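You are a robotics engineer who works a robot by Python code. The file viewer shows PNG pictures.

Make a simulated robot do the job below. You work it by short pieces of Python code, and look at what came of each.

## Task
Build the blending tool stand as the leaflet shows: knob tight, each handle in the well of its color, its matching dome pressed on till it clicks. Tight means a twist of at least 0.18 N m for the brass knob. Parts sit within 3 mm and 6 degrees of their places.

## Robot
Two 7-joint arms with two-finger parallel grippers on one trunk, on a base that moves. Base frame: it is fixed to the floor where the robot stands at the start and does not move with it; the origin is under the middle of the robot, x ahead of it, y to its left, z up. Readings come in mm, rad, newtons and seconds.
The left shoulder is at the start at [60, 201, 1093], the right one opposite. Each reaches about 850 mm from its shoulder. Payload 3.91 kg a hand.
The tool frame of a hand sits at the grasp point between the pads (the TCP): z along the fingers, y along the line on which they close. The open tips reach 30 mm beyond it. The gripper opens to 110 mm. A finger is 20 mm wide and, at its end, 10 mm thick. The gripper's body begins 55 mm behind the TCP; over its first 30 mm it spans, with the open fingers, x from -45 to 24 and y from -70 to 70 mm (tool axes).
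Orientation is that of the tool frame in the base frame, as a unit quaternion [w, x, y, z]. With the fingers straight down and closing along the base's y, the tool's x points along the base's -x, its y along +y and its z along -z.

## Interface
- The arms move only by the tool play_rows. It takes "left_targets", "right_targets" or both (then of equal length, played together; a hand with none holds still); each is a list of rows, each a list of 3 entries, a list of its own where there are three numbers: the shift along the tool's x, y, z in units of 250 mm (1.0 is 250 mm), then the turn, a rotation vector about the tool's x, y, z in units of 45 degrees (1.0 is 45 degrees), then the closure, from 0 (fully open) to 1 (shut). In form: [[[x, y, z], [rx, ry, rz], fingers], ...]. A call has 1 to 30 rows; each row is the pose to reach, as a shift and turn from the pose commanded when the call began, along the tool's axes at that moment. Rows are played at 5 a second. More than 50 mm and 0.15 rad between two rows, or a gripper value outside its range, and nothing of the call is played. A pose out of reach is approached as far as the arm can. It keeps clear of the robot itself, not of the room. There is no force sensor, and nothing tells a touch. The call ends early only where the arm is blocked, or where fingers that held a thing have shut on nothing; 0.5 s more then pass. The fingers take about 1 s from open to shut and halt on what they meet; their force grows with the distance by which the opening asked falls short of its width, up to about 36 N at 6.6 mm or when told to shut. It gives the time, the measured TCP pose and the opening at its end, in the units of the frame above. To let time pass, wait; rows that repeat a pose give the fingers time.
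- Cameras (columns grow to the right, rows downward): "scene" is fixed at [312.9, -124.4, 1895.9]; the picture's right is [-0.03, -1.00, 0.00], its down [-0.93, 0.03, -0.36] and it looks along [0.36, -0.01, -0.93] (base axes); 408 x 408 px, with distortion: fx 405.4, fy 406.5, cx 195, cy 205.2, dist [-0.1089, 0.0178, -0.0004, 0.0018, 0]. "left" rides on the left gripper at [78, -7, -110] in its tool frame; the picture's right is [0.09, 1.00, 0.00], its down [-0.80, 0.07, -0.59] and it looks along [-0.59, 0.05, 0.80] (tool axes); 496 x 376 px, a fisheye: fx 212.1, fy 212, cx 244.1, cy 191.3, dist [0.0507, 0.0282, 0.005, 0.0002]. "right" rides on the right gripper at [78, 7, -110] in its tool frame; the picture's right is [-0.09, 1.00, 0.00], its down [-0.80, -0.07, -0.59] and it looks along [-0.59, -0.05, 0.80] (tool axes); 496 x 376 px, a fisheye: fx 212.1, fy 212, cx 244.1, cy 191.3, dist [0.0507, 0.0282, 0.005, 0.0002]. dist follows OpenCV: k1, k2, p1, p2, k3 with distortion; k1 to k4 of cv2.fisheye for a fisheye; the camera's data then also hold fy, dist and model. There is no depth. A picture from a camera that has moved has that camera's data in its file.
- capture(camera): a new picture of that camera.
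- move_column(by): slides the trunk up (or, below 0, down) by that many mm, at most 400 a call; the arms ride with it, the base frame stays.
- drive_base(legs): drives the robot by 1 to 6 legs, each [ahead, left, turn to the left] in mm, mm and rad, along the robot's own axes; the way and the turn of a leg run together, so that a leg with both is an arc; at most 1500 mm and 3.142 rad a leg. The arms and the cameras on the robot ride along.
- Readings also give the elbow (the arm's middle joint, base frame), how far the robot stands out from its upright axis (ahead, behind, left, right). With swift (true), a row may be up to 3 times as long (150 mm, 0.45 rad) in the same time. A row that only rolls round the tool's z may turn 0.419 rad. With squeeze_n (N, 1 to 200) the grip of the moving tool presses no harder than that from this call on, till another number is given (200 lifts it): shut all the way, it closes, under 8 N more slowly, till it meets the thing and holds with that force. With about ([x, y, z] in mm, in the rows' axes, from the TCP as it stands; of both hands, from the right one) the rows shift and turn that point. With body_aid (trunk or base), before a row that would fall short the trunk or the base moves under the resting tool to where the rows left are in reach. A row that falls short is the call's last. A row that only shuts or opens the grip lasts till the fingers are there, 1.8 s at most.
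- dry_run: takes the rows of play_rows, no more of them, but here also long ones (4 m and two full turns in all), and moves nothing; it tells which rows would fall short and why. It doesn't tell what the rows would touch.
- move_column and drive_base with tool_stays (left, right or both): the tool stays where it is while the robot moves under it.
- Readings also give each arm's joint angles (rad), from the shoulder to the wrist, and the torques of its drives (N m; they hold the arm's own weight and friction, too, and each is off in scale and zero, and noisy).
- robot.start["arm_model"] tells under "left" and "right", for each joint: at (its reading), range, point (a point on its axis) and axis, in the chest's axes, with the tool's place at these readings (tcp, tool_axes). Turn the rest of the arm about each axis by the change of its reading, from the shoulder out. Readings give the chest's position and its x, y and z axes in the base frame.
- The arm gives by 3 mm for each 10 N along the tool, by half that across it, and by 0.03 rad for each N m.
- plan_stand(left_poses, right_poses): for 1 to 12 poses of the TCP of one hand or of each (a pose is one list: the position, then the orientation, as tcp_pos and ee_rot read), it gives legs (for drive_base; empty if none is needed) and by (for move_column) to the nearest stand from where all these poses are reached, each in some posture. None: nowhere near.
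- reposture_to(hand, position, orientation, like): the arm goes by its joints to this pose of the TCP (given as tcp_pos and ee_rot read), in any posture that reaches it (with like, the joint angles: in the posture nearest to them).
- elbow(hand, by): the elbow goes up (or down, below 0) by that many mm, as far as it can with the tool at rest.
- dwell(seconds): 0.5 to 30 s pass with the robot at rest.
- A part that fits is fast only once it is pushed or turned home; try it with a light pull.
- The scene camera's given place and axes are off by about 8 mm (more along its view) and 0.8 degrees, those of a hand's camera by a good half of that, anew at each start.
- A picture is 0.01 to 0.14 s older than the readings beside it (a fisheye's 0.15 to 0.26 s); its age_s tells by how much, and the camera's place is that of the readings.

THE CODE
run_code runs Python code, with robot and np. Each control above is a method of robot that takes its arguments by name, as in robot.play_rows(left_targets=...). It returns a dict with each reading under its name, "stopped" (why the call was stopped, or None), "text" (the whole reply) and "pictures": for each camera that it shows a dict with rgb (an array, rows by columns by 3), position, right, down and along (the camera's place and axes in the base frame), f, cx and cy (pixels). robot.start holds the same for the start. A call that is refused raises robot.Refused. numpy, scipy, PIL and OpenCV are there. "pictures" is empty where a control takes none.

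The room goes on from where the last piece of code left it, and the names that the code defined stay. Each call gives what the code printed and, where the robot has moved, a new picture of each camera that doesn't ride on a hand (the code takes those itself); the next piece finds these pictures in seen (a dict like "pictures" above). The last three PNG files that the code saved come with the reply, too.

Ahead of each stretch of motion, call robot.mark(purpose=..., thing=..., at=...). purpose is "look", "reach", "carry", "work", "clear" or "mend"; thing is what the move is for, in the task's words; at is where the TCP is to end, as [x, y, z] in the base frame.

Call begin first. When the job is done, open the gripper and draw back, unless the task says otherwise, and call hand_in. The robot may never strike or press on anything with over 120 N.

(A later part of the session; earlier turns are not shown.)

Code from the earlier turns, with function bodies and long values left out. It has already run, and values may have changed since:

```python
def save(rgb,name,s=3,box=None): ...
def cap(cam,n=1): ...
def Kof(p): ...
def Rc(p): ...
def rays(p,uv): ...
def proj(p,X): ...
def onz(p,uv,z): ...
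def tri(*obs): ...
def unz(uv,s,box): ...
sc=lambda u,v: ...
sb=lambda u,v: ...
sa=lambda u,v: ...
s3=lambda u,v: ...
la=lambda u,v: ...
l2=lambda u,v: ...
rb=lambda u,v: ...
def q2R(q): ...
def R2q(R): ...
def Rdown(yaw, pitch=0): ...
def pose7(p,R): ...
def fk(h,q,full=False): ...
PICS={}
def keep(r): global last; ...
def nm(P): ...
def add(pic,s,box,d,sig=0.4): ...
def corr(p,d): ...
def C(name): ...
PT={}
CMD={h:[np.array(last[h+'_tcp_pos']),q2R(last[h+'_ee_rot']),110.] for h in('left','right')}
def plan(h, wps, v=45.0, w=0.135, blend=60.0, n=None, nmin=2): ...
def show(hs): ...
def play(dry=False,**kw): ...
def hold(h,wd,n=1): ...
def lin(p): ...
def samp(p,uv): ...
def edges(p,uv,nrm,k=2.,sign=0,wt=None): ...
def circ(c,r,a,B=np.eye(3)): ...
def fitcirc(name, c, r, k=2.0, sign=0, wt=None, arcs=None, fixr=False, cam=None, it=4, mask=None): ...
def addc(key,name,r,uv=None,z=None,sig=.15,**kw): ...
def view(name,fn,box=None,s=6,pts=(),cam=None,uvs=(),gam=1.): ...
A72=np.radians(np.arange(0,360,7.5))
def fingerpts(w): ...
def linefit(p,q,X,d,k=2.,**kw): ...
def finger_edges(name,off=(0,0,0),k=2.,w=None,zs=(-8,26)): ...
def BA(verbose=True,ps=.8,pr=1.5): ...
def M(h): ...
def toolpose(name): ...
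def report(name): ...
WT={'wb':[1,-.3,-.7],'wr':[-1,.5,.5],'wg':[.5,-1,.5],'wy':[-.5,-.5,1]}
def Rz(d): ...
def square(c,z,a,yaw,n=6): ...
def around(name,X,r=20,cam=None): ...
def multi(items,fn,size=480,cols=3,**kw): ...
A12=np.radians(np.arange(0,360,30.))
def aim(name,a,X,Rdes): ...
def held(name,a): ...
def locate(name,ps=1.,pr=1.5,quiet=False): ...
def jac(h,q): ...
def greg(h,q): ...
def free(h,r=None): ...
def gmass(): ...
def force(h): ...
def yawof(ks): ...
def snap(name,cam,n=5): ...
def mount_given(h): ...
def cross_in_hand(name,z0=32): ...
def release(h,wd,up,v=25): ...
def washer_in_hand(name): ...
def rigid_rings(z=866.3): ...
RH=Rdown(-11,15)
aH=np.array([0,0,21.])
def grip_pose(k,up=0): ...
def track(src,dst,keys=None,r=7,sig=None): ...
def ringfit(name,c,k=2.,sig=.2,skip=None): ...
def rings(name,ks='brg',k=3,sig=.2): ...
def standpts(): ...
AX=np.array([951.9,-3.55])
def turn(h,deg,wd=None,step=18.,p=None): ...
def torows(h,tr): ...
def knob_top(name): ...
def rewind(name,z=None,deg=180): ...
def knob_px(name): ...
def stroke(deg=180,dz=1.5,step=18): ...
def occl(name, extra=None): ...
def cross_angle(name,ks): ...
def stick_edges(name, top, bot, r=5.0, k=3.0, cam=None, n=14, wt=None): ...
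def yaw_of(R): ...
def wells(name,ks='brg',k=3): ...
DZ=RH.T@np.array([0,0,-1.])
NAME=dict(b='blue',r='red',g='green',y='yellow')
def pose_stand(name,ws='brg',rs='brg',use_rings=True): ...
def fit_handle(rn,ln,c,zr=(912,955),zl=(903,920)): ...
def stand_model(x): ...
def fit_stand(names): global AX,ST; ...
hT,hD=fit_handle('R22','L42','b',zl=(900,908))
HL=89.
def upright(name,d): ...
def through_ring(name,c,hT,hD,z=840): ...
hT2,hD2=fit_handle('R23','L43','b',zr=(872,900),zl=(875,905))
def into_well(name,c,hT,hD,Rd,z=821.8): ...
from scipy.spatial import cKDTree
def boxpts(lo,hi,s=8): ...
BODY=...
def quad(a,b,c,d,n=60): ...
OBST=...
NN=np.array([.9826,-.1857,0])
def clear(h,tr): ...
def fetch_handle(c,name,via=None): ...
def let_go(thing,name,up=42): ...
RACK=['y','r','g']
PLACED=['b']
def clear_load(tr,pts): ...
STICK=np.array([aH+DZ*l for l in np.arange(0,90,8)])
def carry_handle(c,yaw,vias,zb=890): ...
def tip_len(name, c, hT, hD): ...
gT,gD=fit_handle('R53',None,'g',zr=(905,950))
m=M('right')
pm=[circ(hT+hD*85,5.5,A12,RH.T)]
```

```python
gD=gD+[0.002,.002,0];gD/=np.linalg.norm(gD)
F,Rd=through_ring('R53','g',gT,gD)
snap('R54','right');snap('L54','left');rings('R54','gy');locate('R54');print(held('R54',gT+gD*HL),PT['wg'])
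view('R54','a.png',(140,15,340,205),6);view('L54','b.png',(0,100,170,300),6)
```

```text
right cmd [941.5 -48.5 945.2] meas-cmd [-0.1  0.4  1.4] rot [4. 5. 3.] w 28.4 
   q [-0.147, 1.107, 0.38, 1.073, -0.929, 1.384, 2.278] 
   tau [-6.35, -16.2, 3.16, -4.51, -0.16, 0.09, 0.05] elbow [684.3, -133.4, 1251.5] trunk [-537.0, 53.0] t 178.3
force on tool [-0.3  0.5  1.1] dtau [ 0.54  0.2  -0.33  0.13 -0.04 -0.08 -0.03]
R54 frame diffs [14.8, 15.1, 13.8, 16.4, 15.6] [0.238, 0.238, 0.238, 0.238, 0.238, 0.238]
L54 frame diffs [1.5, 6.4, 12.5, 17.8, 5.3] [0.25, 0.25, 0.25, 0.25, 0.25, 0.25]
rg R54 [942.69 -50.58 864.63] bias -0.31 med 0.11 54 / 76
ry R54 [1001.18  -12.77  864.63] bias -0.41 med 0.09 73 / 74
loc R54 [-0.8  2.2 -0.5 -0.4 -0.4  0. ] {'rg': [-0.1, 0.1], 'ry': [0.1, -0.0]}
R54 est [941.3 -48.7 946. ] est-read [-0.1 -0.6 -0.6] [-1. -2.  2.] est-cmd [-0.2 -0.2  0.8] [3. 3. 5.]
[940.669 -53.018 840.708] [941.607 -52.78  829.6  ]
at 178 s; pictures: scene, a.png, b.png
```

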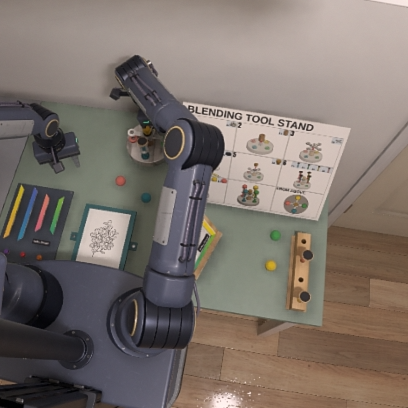

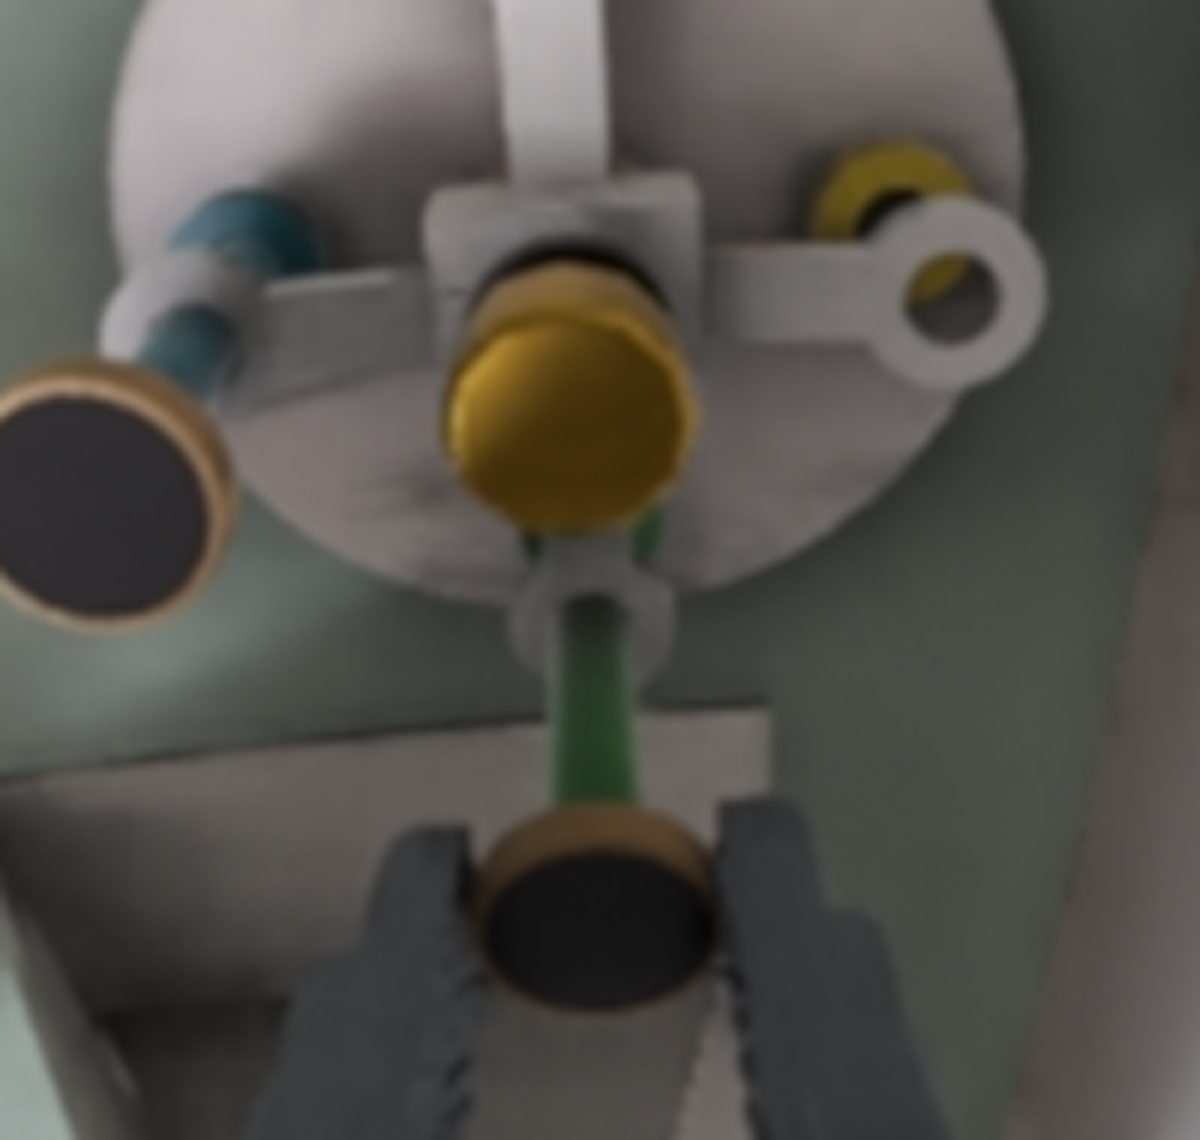

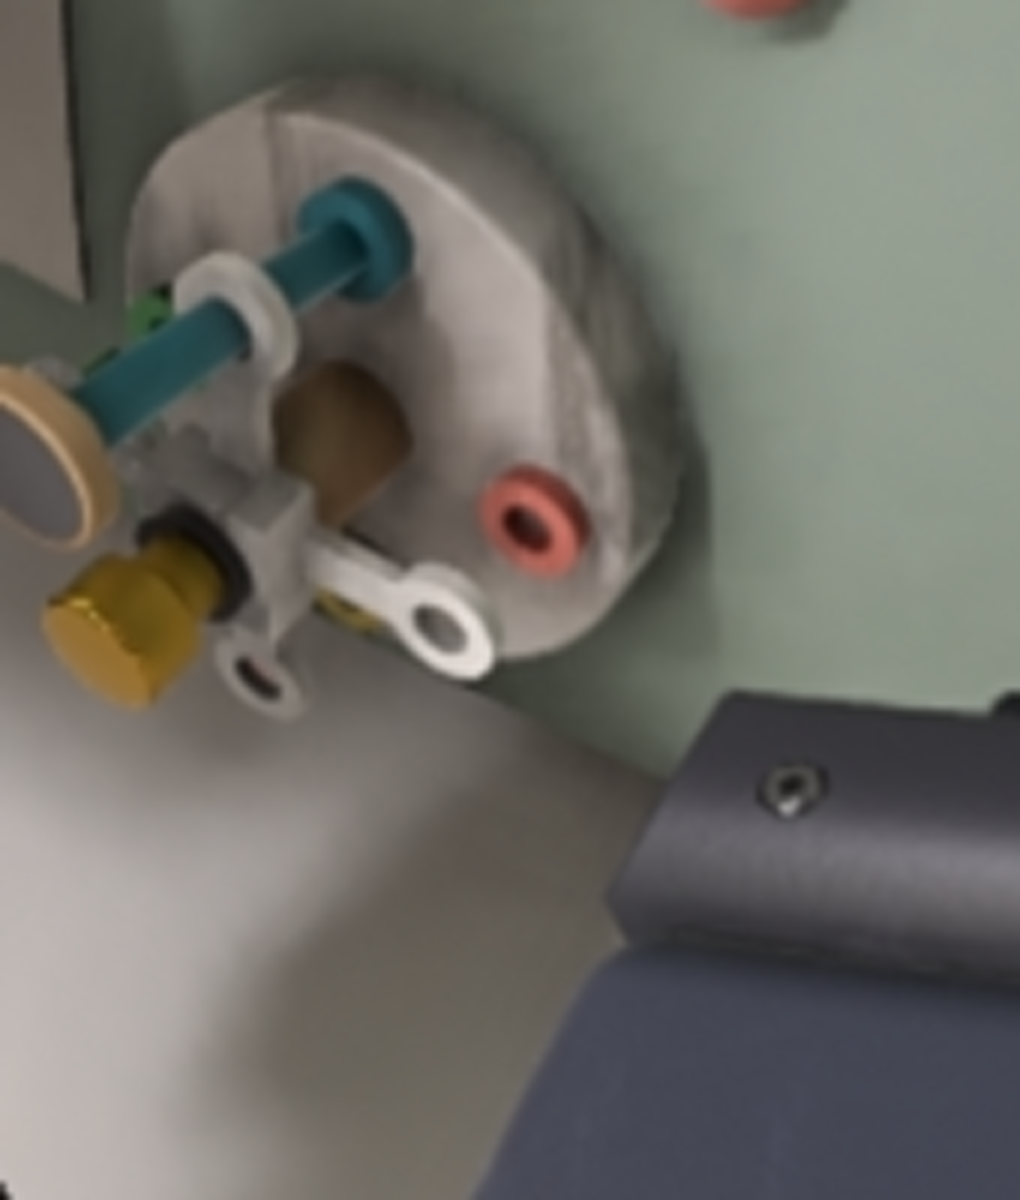

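```python
F=into_well('R54','g',gT,gD,Rd,z=823.3)
snap('R55','right');rings('R55','gy');locate('R55');print(held('R55',gT+gD*HL),held('R55',gT),PT['wg'])
print(fitcirc('R55',held('R55',gT),13.2,sign=1,k=3)[:3])
view('R55','a.png',(140,15,340,205),6)
```

```text
[  0.798   0.605 -17.423]
right cmd [942.3 -47.9 927.8] meas-cmd [-1.2  0.3  2.4] rot [-3.  0. -4.] w 28.4 
   q [-0.136, 1.136, 0.387, 1.075, -0.958, 1.367, 2.307] 
   tau [-6.15, -16.21, 3.6, -3.76, 0.04, 0.22, 0.09] elbow [690.1, -132.9, 1239.7] trunk [-537.0, 53.0] t 179.8
force on tool [ 1.3 -0.5  0.2] dtau [0.24 0.09 0.39 0.61 0.21 0.12 0.04]
R55 frame diffs [4.7, 2.4, 6.7, 9.9, 14.9] [0.233, 0.233, 0.233, 0.233, 0.233, 0.233]
rg R55 [942.33 -50.1  864.63] bias -1.0 med 0.09 36 / 76
ry R55 [1002.06  -12.81  864.63] bias -0.71 med 0.17 74 / 74
loc R55 [-0.9  1.4  1.2 -1.1  0.6 -1.7] {'rg': [0.4, 0.5], 'ry': [-0.3, -0.2]}
R55 est [942.2 -47.4 929.5] est-read [ 1.1  0.2 -0.7] [-0.  0.  2.] est-cmd [-0.1  0.5  1.7] [-3.  1. -3.]
[941.752 -52.714 824.267] [941.545 -52.14  913.265] [941.607 -52.78  829.6  ]
(array([941.678, -52.107, 913.265]), np.float64(13.268307415316274), np.float64(0.2722637295072291))
at 180 s; pictures: scene, a.png
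```

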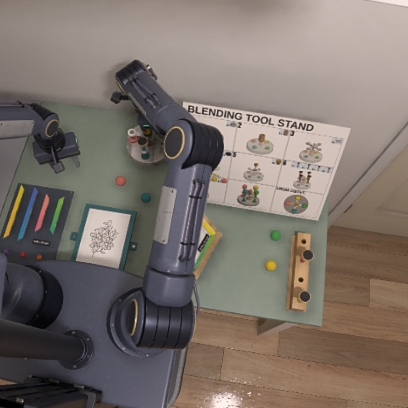

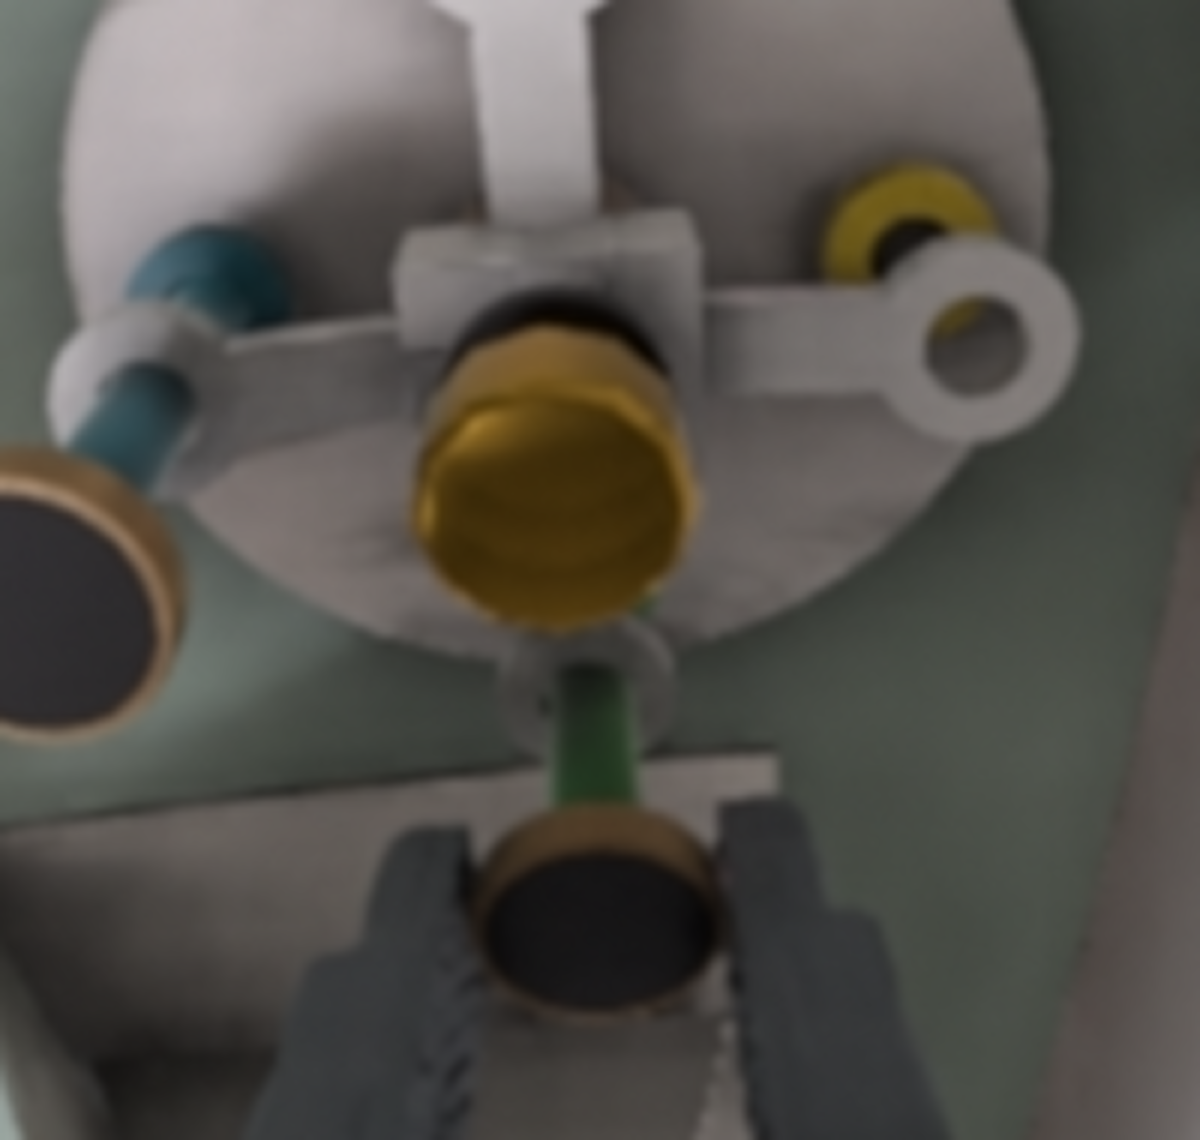

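```python
def fetch_handle(c,name,vias):
    p0=CMD['right'][0].copy();g=grip_pose(c+'h')-[-1.4,0,1];y0=yaw_of(CMD['right'][1])
    robot.mark(purpose='reach',thing=NAME[c]+' handle',at=g.round().tolist())
    w=[(np.r_[p0[:2],1045],None,None)]+[(v[:3],Rdown(-11+(y0+11)*v[3],15),None) for v in vias]+[(g+[0,0,105],RH,None),(g+[0,0,40],RH,None)]
    tr=plan('right',w,blend=[45]+[80]*len(vias)+[45],v=[40]+[45]*len(vias)+[45,25])
    assert clear('right',tr)>15
    play(right=tr);free('right');snap(name,'right')
    for k in RACK: addc(k+'h',name,13,sign=1,k=3) if 8<proj(C(name),PT[k+'h'])[0][1]-25<185 else None
    locate(name,ps=1.5)
    p,R=aim(name,aH,PT[c+'h']+[0,0,-4],RH);assert np.linalg.norm(p-g)<5;p[2]=g[2];tr=plan('right',[(p,R,42)],v=22);tr+=[(p,R,0)]
    play(right=tr,squeeze_n=20);force('right');RACK.remove(c)
let_go('green handle','56');PLACED.append('g')
fetch_handle('y','R57',[(865,-45,1065,.9),(770,-150,1060,.6)]);snap('R58','right')
view('R56','a.png',(110,5,340,205),6);save(PICS['R58']['rgb'],'c.png',3)
```

```text
right cmd [942.3 -47.9 969.8] meas-cmd [-1.4  0.4  1.1] rot [-1.  1. -6.] w 47.4 
   q [-0.162, 1.08, 0.394, 1.049, -0.922, 1.438, 2.271] 
   tau [-7.31, -16.23, 3.4, -4.92, -0.03, 0.22, 0.03] elbow [678.9, -129.6, 1254.6] trunk [-537.0, 53.0] t 181.9
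R56 frame diffs [8.5, 9.7, 18.4, 6.8, 11.3] [0.227, 0.227, 0.227, 0.227, 0.227, 0.227]
L56 frame diffs [11.3, 7.7, 20.1, 11.8, 3.7] [0.24, 0.24, 0.24, 0.24, 0.24, 0.24]
clearance {'leaf': 29, 'easel': 65, 'other': 75, 'wall': 38}
right cmd [ 460.1 -406.5  946.1] meas-cmd [ 1.1 -0.2  0.6] rot [ 2. -0. -4.] w 47.4 
   q [0.78, 0.129, -0.567, 2.059, 0.433, 0.616, -1.684] 
   tau [-1.55, -9.0, 0.41, -3.85, 0.17, -0.04, 0.11] elbow [395.4, -214.0, 1398.2] trunk [-537.0, 53.0] t 187.2
R57 frame diffs [16.0, 15.9, 12.4, 15.9, 2.3] [0.212, 0.212, 0.212, 0.212, 0.212, 0.212]
yh R57 [ 465.6 -406.9  890.8] r 13.14 rms 0.11 72
rh R57 [ 572.4 -426.9  890.7] r 12.98 rms 0.11 72
loc R57 [-1.1 -1.  -0.1  0.2 -0.4  0.1] {'yh': [0.0, -0.0], 'rh': [-0.0, -0.0]}
R57 est [ 459.1 -408.6  946.6] est-read [-2.1 -1.9 -0.1] [ 1. -1.  1.] est-cmd [-1.  -2.1  0.6] [ 3. -1. -2.]
right cmd [ 459.7 -404.4  906.1] meas-cmd [-1.4 -0.4 -0.5] rot [ 4.  2. -0.] w 28.3 
   q [0.876, 0.251, -0.503, 2.082, 0.627, 0.52, -1.892] 
   tau [-1.87, -10.33, -0.34, -3.54, 0.15, 0.15, 0.11] elbow [413.1, -243.9, 1379.4] trunk [-537.0, 53.0] t 189.6
force on tool [ 0.5 -0.1 -2.2] dtau [-0.16 -0.11 -0.44 -0.49  0.01  0.13  0.  ]
R58 frame diffs [37.2, 27.2, 3.2, 24.1, 7.7] [0.239, 0.239, 0.239, 0.239, 0.239, 0.239]
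at 190 s; pictures: scene, a.png, c.png
```

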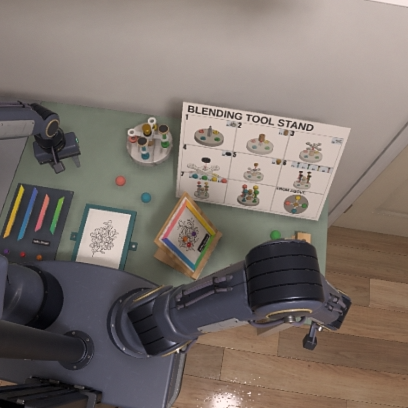

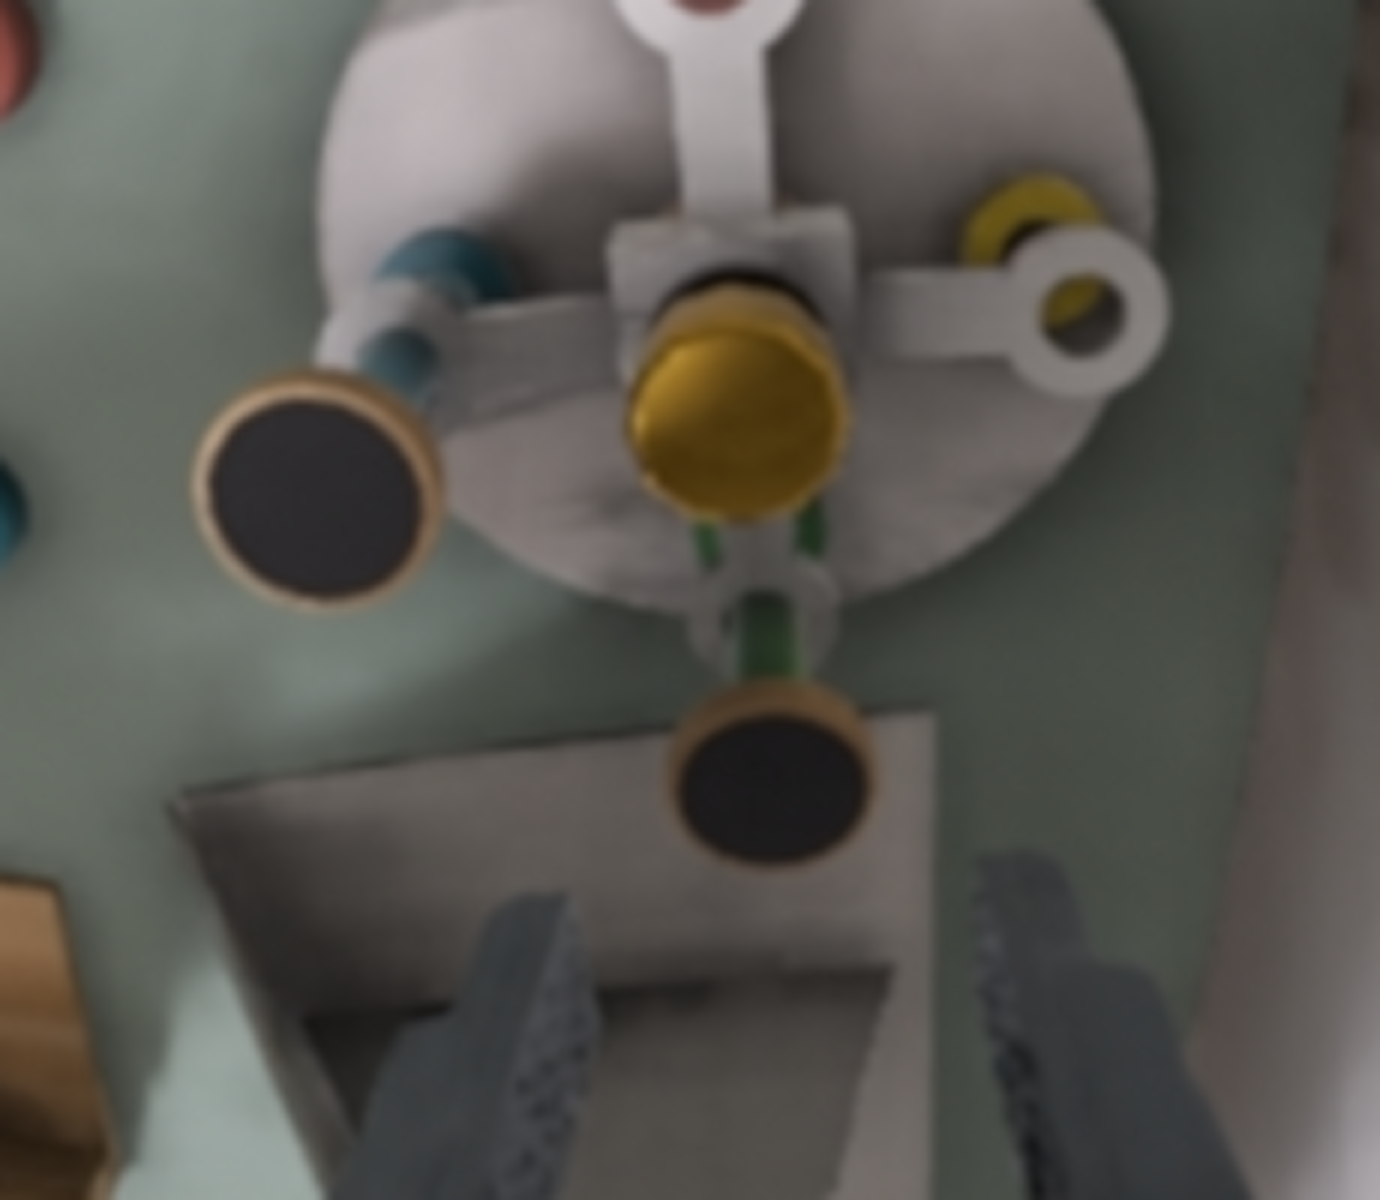

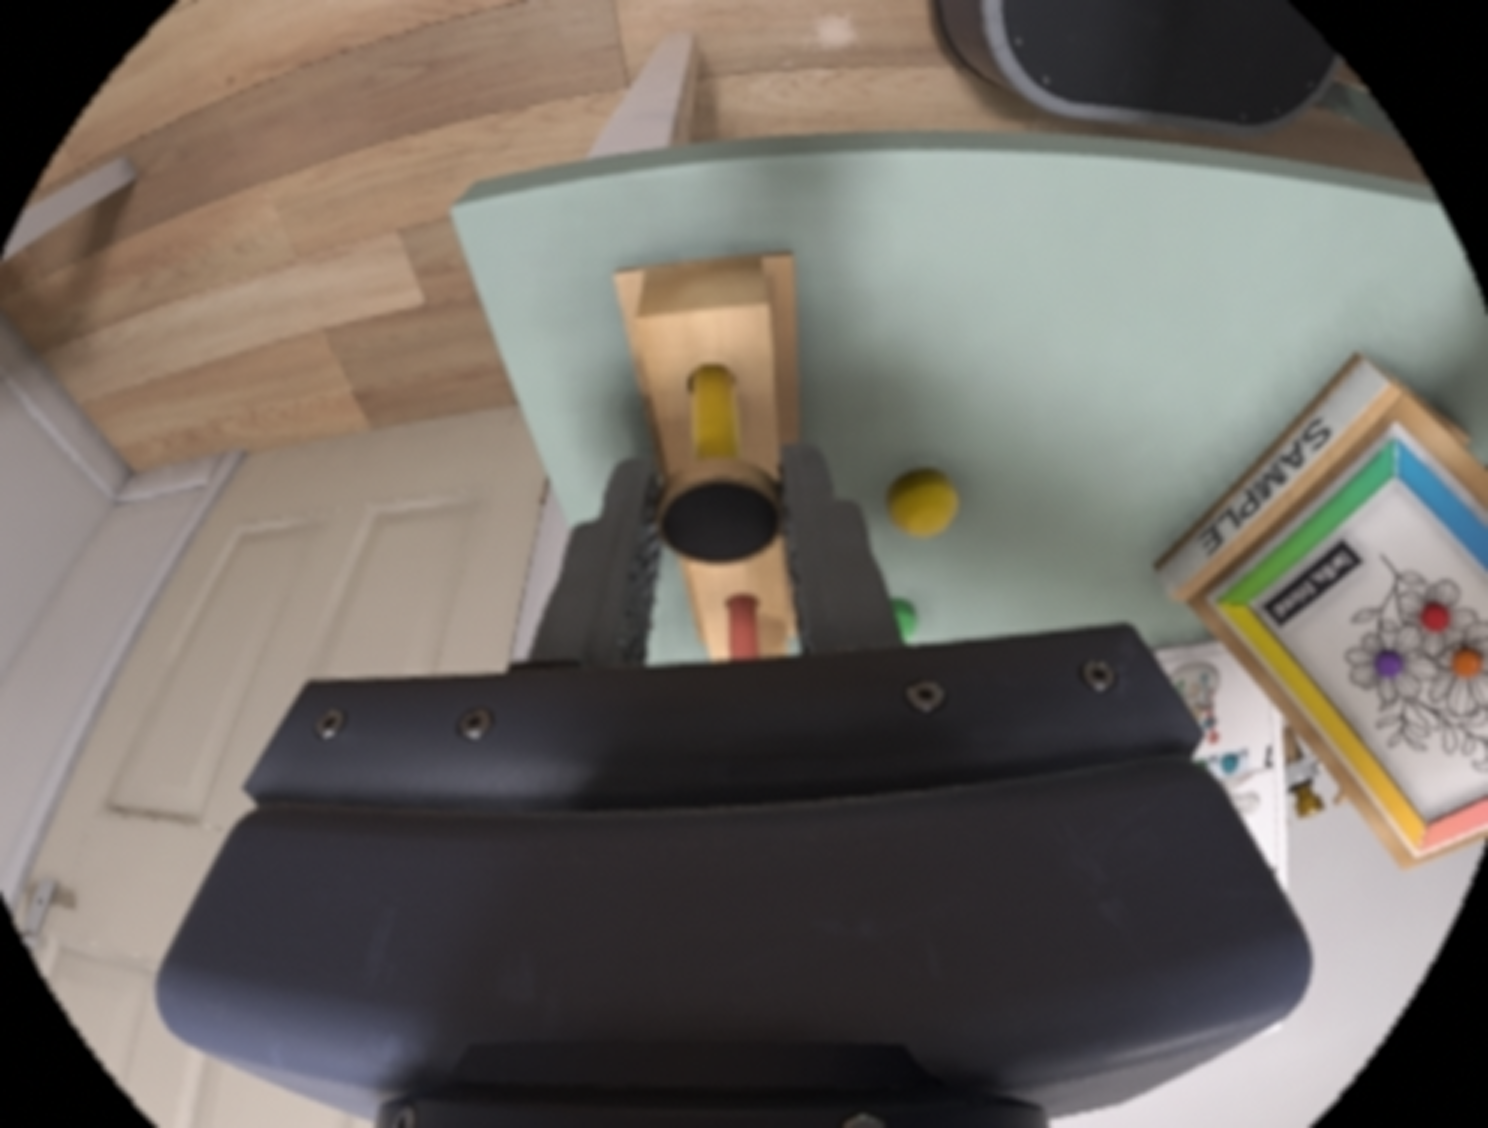

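```python
import inspect
print(aH,DZ,HL)
carry_handle('y',-11,vias=[(770,-145,1078,.6),(880,-35,1075,.9)])
snap('R59','right');snap('L59','left')
view('R59','/tmp/a.png',(130,60,360,260),4,pts=[circ(PT['r'+c],6.6,A12) for c in 'brgy']+[circ(PT['w'+c],12.5,A12) for c in 'ry'])
view('L59','/tmp/b.png',(0,100,170,300),5,pts=[circ(PT['r'+c],6.6,A12) for c in 'brgy'])
```

```text
[ 0.  0. 21.] [0.259 0.    0.966] 89.0
clearance {'leaf': 28, 'easel': 67, 'other': 104, 'wall': 38}
load clearance {'leaf': 32, 'easel': 56, 'stand': 32}
dry 23 every row is in reach
right cmd [996.5 -14.  997.3] meas-cmd [-0.4  0.3  0.9] rot [2. 3. 3.] w 28.3 
   q [-0.14, 1.031, 0.447, 1.056, -0.899, 1.14, 0.721] 
   tau [-6.66, -17.16, 3.84, -4.88, -0.07, -0.28, 0.12] elbow [670.8, -142.5, 1269.2] trunk [-537.0, 53.0] t 195.4
R59 frame diffs [35.5, 49.4, 38.9, 40.8, 42.7] [0.214, 0.214, 0.214, 0.214, 0.214, 0.214]
L59 frame diffs [14.7, 5.7, 24.5, 9.6, 23.5] [0.227, 0.227, 0.227, 0.227, 0.227, 0.227]
at 196 s; pictures: scene, a.png, b.png
```

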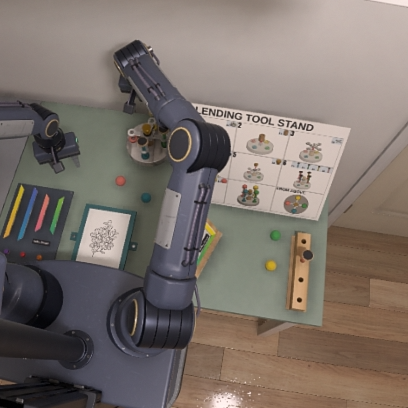

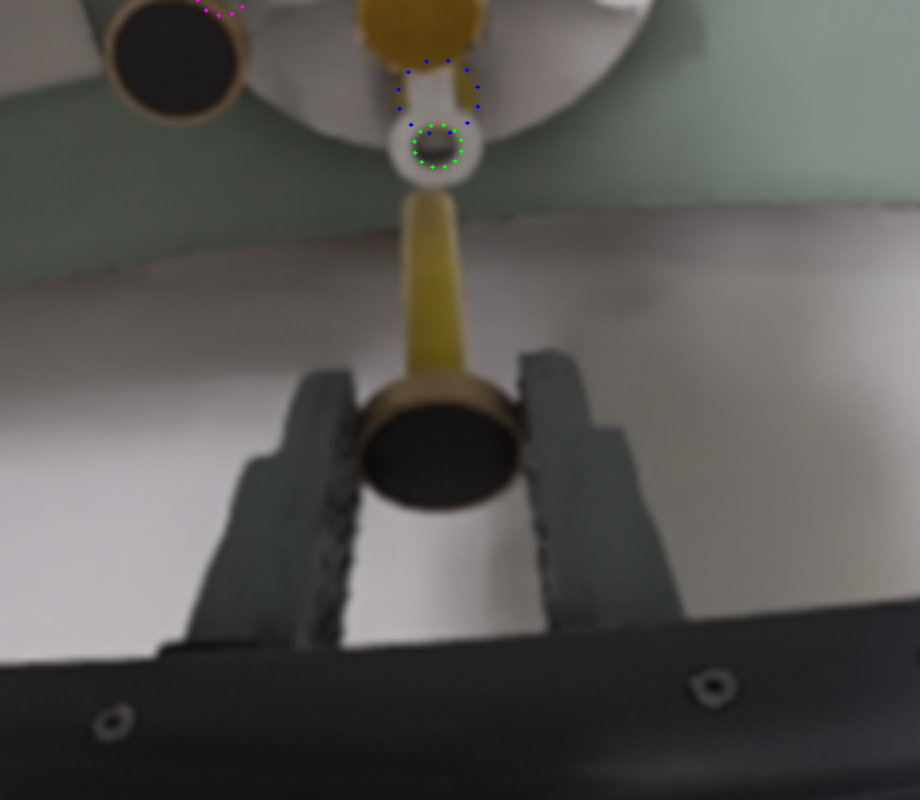

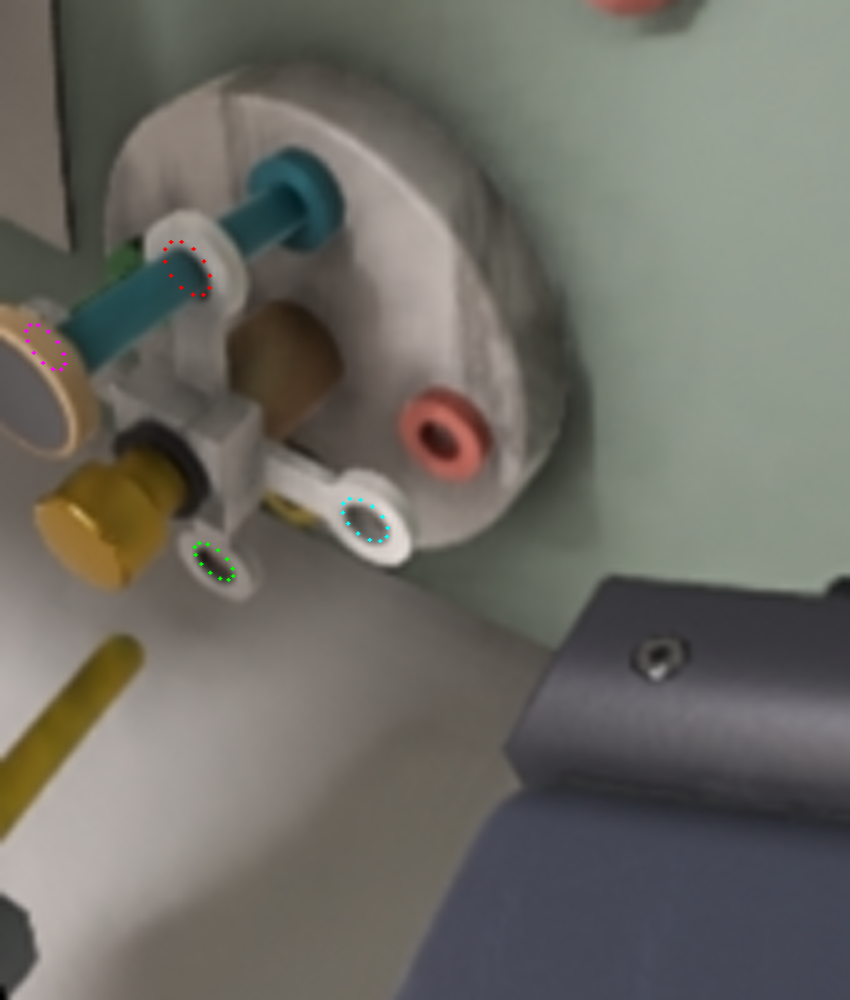

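```python
rings('R59','yr');wells('R59','r');locate('R59')
rings('L59','yr');wells('L59','r');locate('L59')
yT,yD=fit_handle('R59','L59','y',zr=(900,945),zl=(895,912))
print(yT.round(2),yD.round(4),tip_len('R59','y',yT,yD))
t,R=toolpose('R59');axp=np.array([t+R@(yT+yD*l) for l in np.linspace(0,89,12)]);print(axp[[0,-1]].round(2))
view('R59','/tmp/a.png',(150,10,330,210),5,pts=[circ(PT['r'+c],6.6,A12) for c in 'ry']+[circ(PT['w'+c],12.5,A12) for c in 'ry']+[axp,circ(axp[0],13.2,A12)])
view('L59','/tmp/b.png',(0,160,120,290),7,pts=[circ(PT['r'+c],6.6,A12) for c in 'ry']+[axp])
```

```text
ry R59 [1000.21  -14.89  864.63] bias -0.52 med 0.18 75 / 75
rr R59 [962.17  44.53 864.63] bias -0.47 med 0.14 72 / 73
wr R59 [961.5  44.9 829.6] r 12.55 rms 0.06 26
loc R59 [ 0.5  0.1 -0.1 -0.1  0.4 -0.3] {'wr': [-0.2, 0.1], 'rr': [0.0, -0.1], 'ry': [0.1, 0.1]}
R59 est [994.7 -13.7 998.3] est-read [-1.8 -0.3 -0.7] [ 0. -1.  1.] est-cmd [-1.8  0.3  1. ] [2. 2. 4.]
ry L59 [1002.47  -14.59  864.63] bias -0.18 med 0.06 77 / 77
rr L59 [963.55  45.56 864.63] bias -0.26 med 0.16 62 / 62
wr L59 [963.8  44.8 829.6] r 12.55 rms 0.34 68
loc L59 [-0.1 -1.  -0.4  0.5  0.   0.5] {'wr': [0.3, -0.2], 'rr': [-0.2, 0.1], 'ry': [0.1, -0.0]}
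L59 est [841.8 221.4 911.4] est-read [-1.6 -0.1 -0.5] [-0. -0. -1.] est-cmd [-3.2  1.4  1.4] [-2. -1. -4.]
R59 n 14 dia 11.66 res [ 0.  -0.1 -0.1 -0.1  0.1  0.1  0.  -0.  -0.  -0.1 -0.1 -0.   0.  -0. ]
L59 n 12 dia 10.5 res [ 0.1  0.2  0.1  0.1  0.  -0.   0.   0.   0.  -0.1 -0.1 -0.1]
top [1002.81  -15.49  982.47] slope mrad [43.2  8.2] at z900 [999.25 -16.17 900.  ] ring [1000.53  -14.34  864.63]
[-3.98 -0.19 17.45] [ 0.295 -0.015  0.955] (array([84.4, 84.4, 84.3]), array([96.3, 96.1, 95.7]), np.float64(0.5041713671434166))
[[1002.81  -15.49  982.47]
 [ 998.97  -16.22  893.56]]
at 196 s; pictures: a.png, b.png
```

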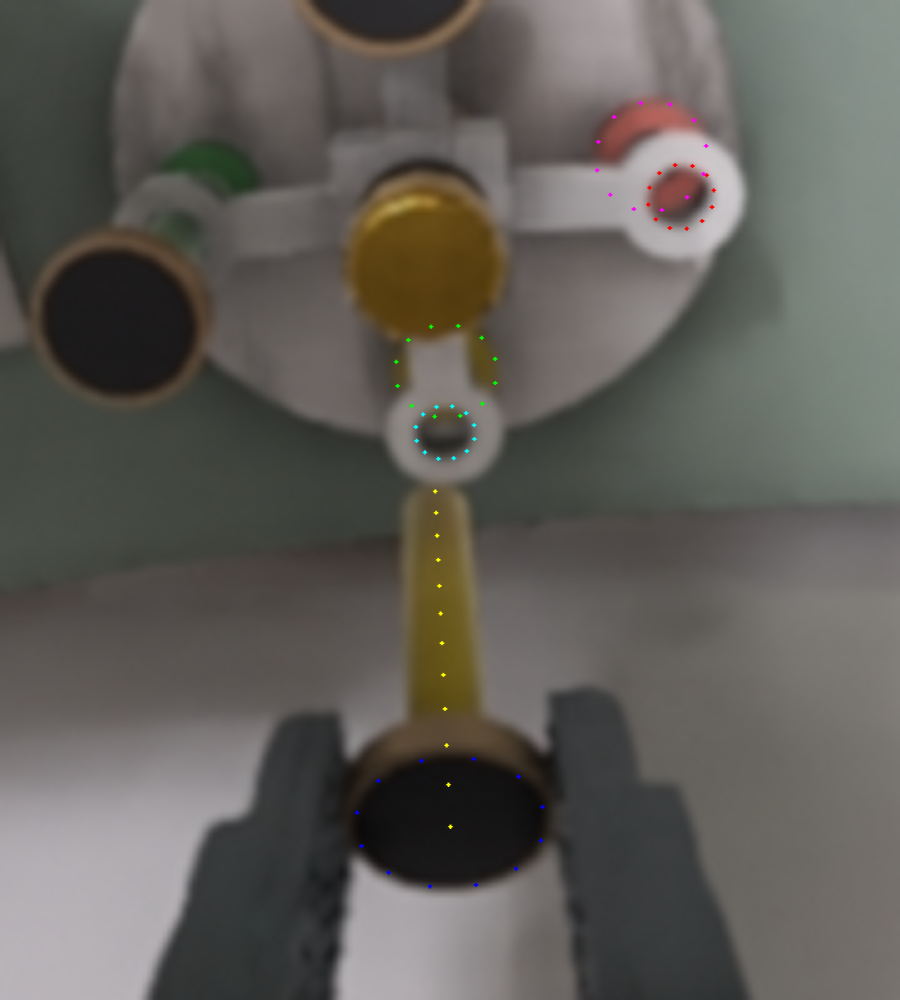

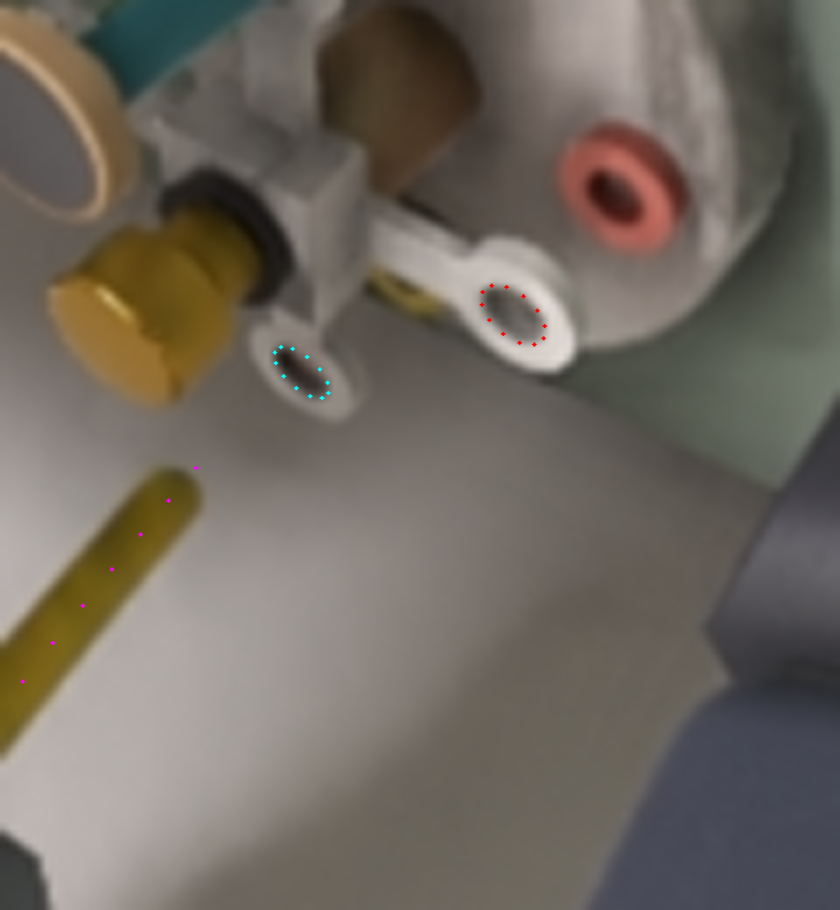

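```python
for n in ['R21','R22','R23','R24','R50','R51','R52','R53','R54','R55','R56','R57','R58','R59']:
    p=PICS[n]
    if p['w']<32:
        t,R=toolpose(n);top0=t+R@(aH-DZ*4);ch,r,rms,_=fitcirc(n,top0,13.2,sign=1,k=3)
        ch2,r2,rms2,_=fitcirc(n,ch,13.2,sign=1,k=2,arcs=None)
        print(n,p['w'],p['cmd'][0].round(0),(R.T@(ch-t)).round(2),round(r,2),round(rms,2))
    else: print(n,p['w'],p['cmd'][0].round(0))
print([ (k,np.round(globals()[k],3)) for k in ['bT','bD','gT','gD','hT','hD','T','D'] if k in globals() and np.size(globals()[k])==3])
```

```text
R21 28.6 [ 513. -417.  906.] [-0.74  0.06 17.06] 13.34 0.32
R22 28.6 [ 898.    5. 1000.] [-0.89 -0.02 17.1 ] 13.35 0.26
R23 28.6 [900.   7. 945.] [-0.79 -0.05 17.07] 13.23 0.23
R24 28.6 [900.   6. 927.] [-0.86 -0.09 17.09] 13.09 0.35
R50 47.3 [900.   6. 969.]
R51 47.3 [ 619. -437.  946.]
R52 28.4 [ 620. -436.  906.] [-0.64  0.01 17.03] 13.34 0.21
R53 28.4 [944. -49. 997.] [-0.37  0.08 16.96] 13.29 0.29
R54 28.4 [942. -48. 945.] [-0.37  0.17 16.96] 13.3 0.23
R55 28.4 [942. -48. 928.] [-0.31  0.15 16.94] 13.27 0.27
R56 47.4 [942. -48. 970.]
R57 47.4 [ 460. -407.  946.]
R58 28.3 [ 460. -404.  906.] [-4.25 -0.23 17.98] 13.76 0.29
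R59 28.3 [996. -14. 997.] [-4.39 -0.22 18.03] 13.8 0.26
[('gT', array([-0.369,  0.028, 16.961])), ('gD', array([ 0.257, -0.007,  0.966])), ('hT', array([-0.878,  0.122, 17.063])), ('hD', array([0.263, 0.003, 0.965]))]
at 196 s; pictures: none, as the robot has not moved
```

```python
src=inspect.getsource(fit_handle).replace("ch,_,rms,_=fitcirc(rn,top0,13.2,sign=1,k=3);","ch,rr_,rms,_=fitcirc(rn,top0,13.2,sign=1,k=3);top0=C(rn)['position']+(ch-C(rn)['position'])*13.32/rr_;ch=top0.copy();").replace("y[3:]/.012","y[3:]/.02").replace('def fit_handle(','def fit_handle2(')
exec(src)
yT,yD=fit_handle2('R59','L59','y',zr=(902,947),zl=(901,935))
print(yT.round(2),yD.round(4),tip_len('R59','y',yT,yD))
def tip_left(rn,ln,c,T,D):
    t,R=toolpose(rn);X=lambda l:t+R@(T+D*l);uv=proj(C(ln),X(88));n=proj(C(ln),X(89))-uv;sc=np.linalg.norm(n)
    e,ok,g=edges(PICS[ln],uv,n/sc,5,wt=WT['w'+c]);e2,_,_=edges(PICS[ln],uv,n/sc,5)
    return 88+((e-uv)@(n[0]/sc))/sc,88+((e2-uv)@(n[0]/sc))/sc,sc
print('yellow',tip_left('R59','L59','y',yT,yD));print('blue',tip_left('R22','L42','b',hT,hD))
t,R=toolpose('R59');axp=np.array([t+R@(yT+yD*l) for l in np.linspace(0,89,12)]);print(axp[[0,-1]].round(2))
t,R=toolpose('R22');axb=np.array([t+R@(hT+hD*l) for l in np.linspace(0,89,12)])
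multi([('R59',axp[-2],25,[axp]),('L59',axp[-2],25,[axp]),('R59',axp[0],32,[circ(axp[0],13.3,A12)]),('R22',axb[-2],25,[axb]),('L42',axb[-2],25,[axb]),('R22',axb[0],32,[circ(axb[0],13.3,A12)])],'/tmp/a.png',size=420)
print({k:PT[k].round(1) for k in('bh','gh','yh','rh')})
```

```text
R59 n 14 dia 11.56 res [-0.   0.  -0.  -0.2  0.1  0.1  0.   0.  -0.  -0.  -0.   0.   0.1  0. ]
L59 n 14 dia 10.59 res [ 0.2  0.1  0.1 -0.  -0.2 -0.1  0.   0.   0.  -0.   0.  -0.  -0.1 -0.1]
top [999.81 -14.64 985.5 ] slope mrad [ 3.9 17.8] at z900 [999.47 -16.16 900.  ] ring [1000.53  -14.34  864.63]
[-1.76  0.08 13.73] [ 0.257 -0.017  0.966] (array([87.8, 87.8, 87.8]), array([89.5, 88.8, 88.8]), np.float64(0.4800415152861109))
yellow (array([89.605]), array([90.217]), np.float64(0.741409117351292))
blue (array([90.99]), array([91.189]), np.float64(0.9209973166990288))
[[999.81 -14.64 985.5 ]
 [999.46 -16.22 896.52]]
{'bh': array([ 517.1, -417.5,  890.7]), 'gh': array([ 623.1, -437.5,  890.8]), 'yh': array([ 464. , -407.6,  890.8]), 'rh': array([ 570.2, -427.6,  890.7])}
at 196 s; pictures: a.png
```

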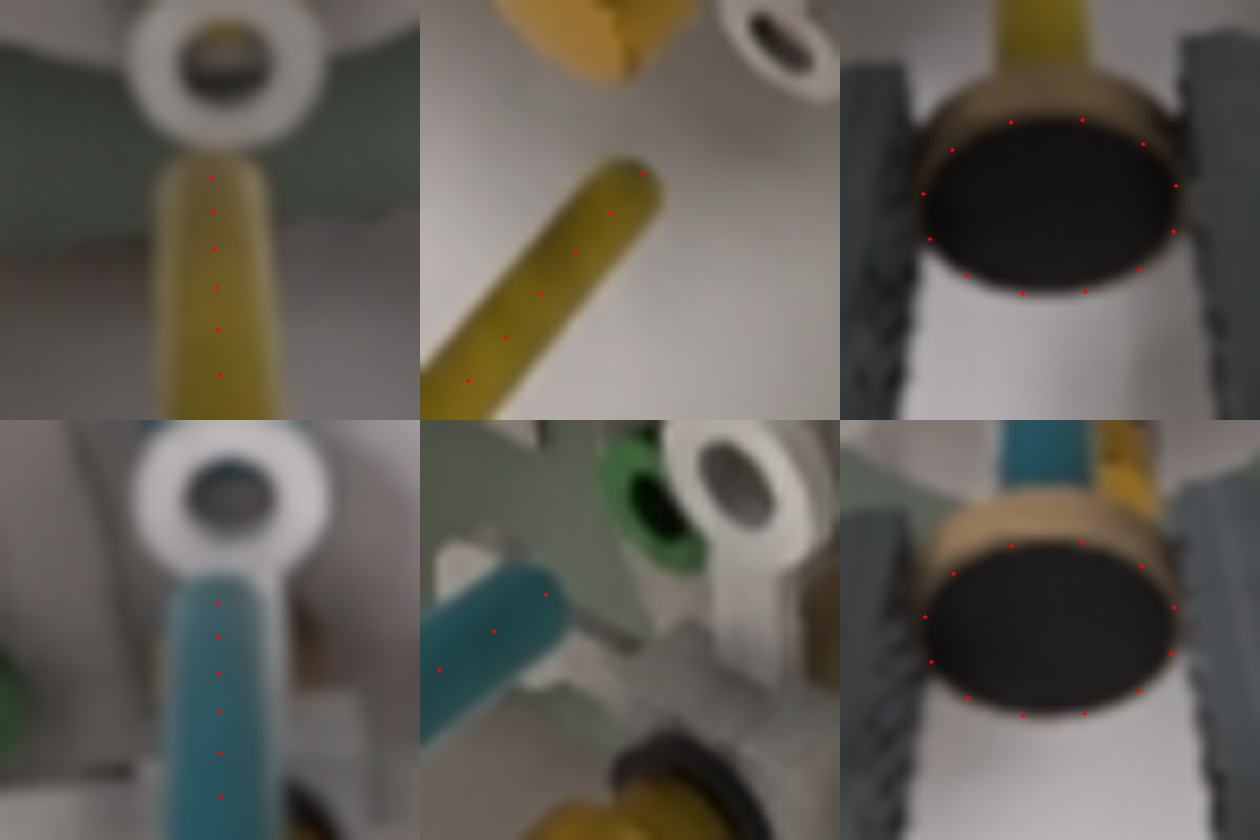

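```python
tipy=yT+yD*89;yD=yD+np.array([0,.006,0]);yD/=np.linalg.norm(yD);yT=tipy-yD*89+[0,.2,0]
F,Rd=through_ring('R59','y',yT,yD)
snap('R60','right');snap('L60','left')
view('R60','/tmp/a.png',(130,0,350,210),4,pts=[circ(PT['r'+c],6.6,A12) for c in 'ry']+[circ(PT['w'+c],12.5,A12) for c in 'ry'])
view('L60','/tmp/b.png',(0,150,120,280),7)
```

```text
right cmd [997.3 -13.4 940.8] meas-cmd [-1.2  0.9 -0.6] rot [-1. -1.  4.] w 28.3 
   q [-0.117, 1.098, 0.401, 1.11, -0.93, 1.007, 0.766] 
   tau [-6.82, -16.58, 3.66, -4.73, -0.14, -0.29, 0.11] elbow [684.5, -140.9, 1250.9] trunk [-537.0, 53.0] t 198.1
force on tool [-0.4  0.1  0.7] dtau [ 0.02 -0.07 -0.31  0.24 -0.08 -0.09  0.05]
R60 frame diffs [4.1, 13.6, 17.9, 2.0, 1.9] [0.231, 0.231, 0.231, 0.231, 0.231, 0.231]
L60 frame diffs [7.6, 8.2, 4.2, 4.7, 20.1] [0.244, 0.244, 0.244, 0.244, 0.244, 0.244]
at 198 s; pictures: scene, a.png, b.png
```

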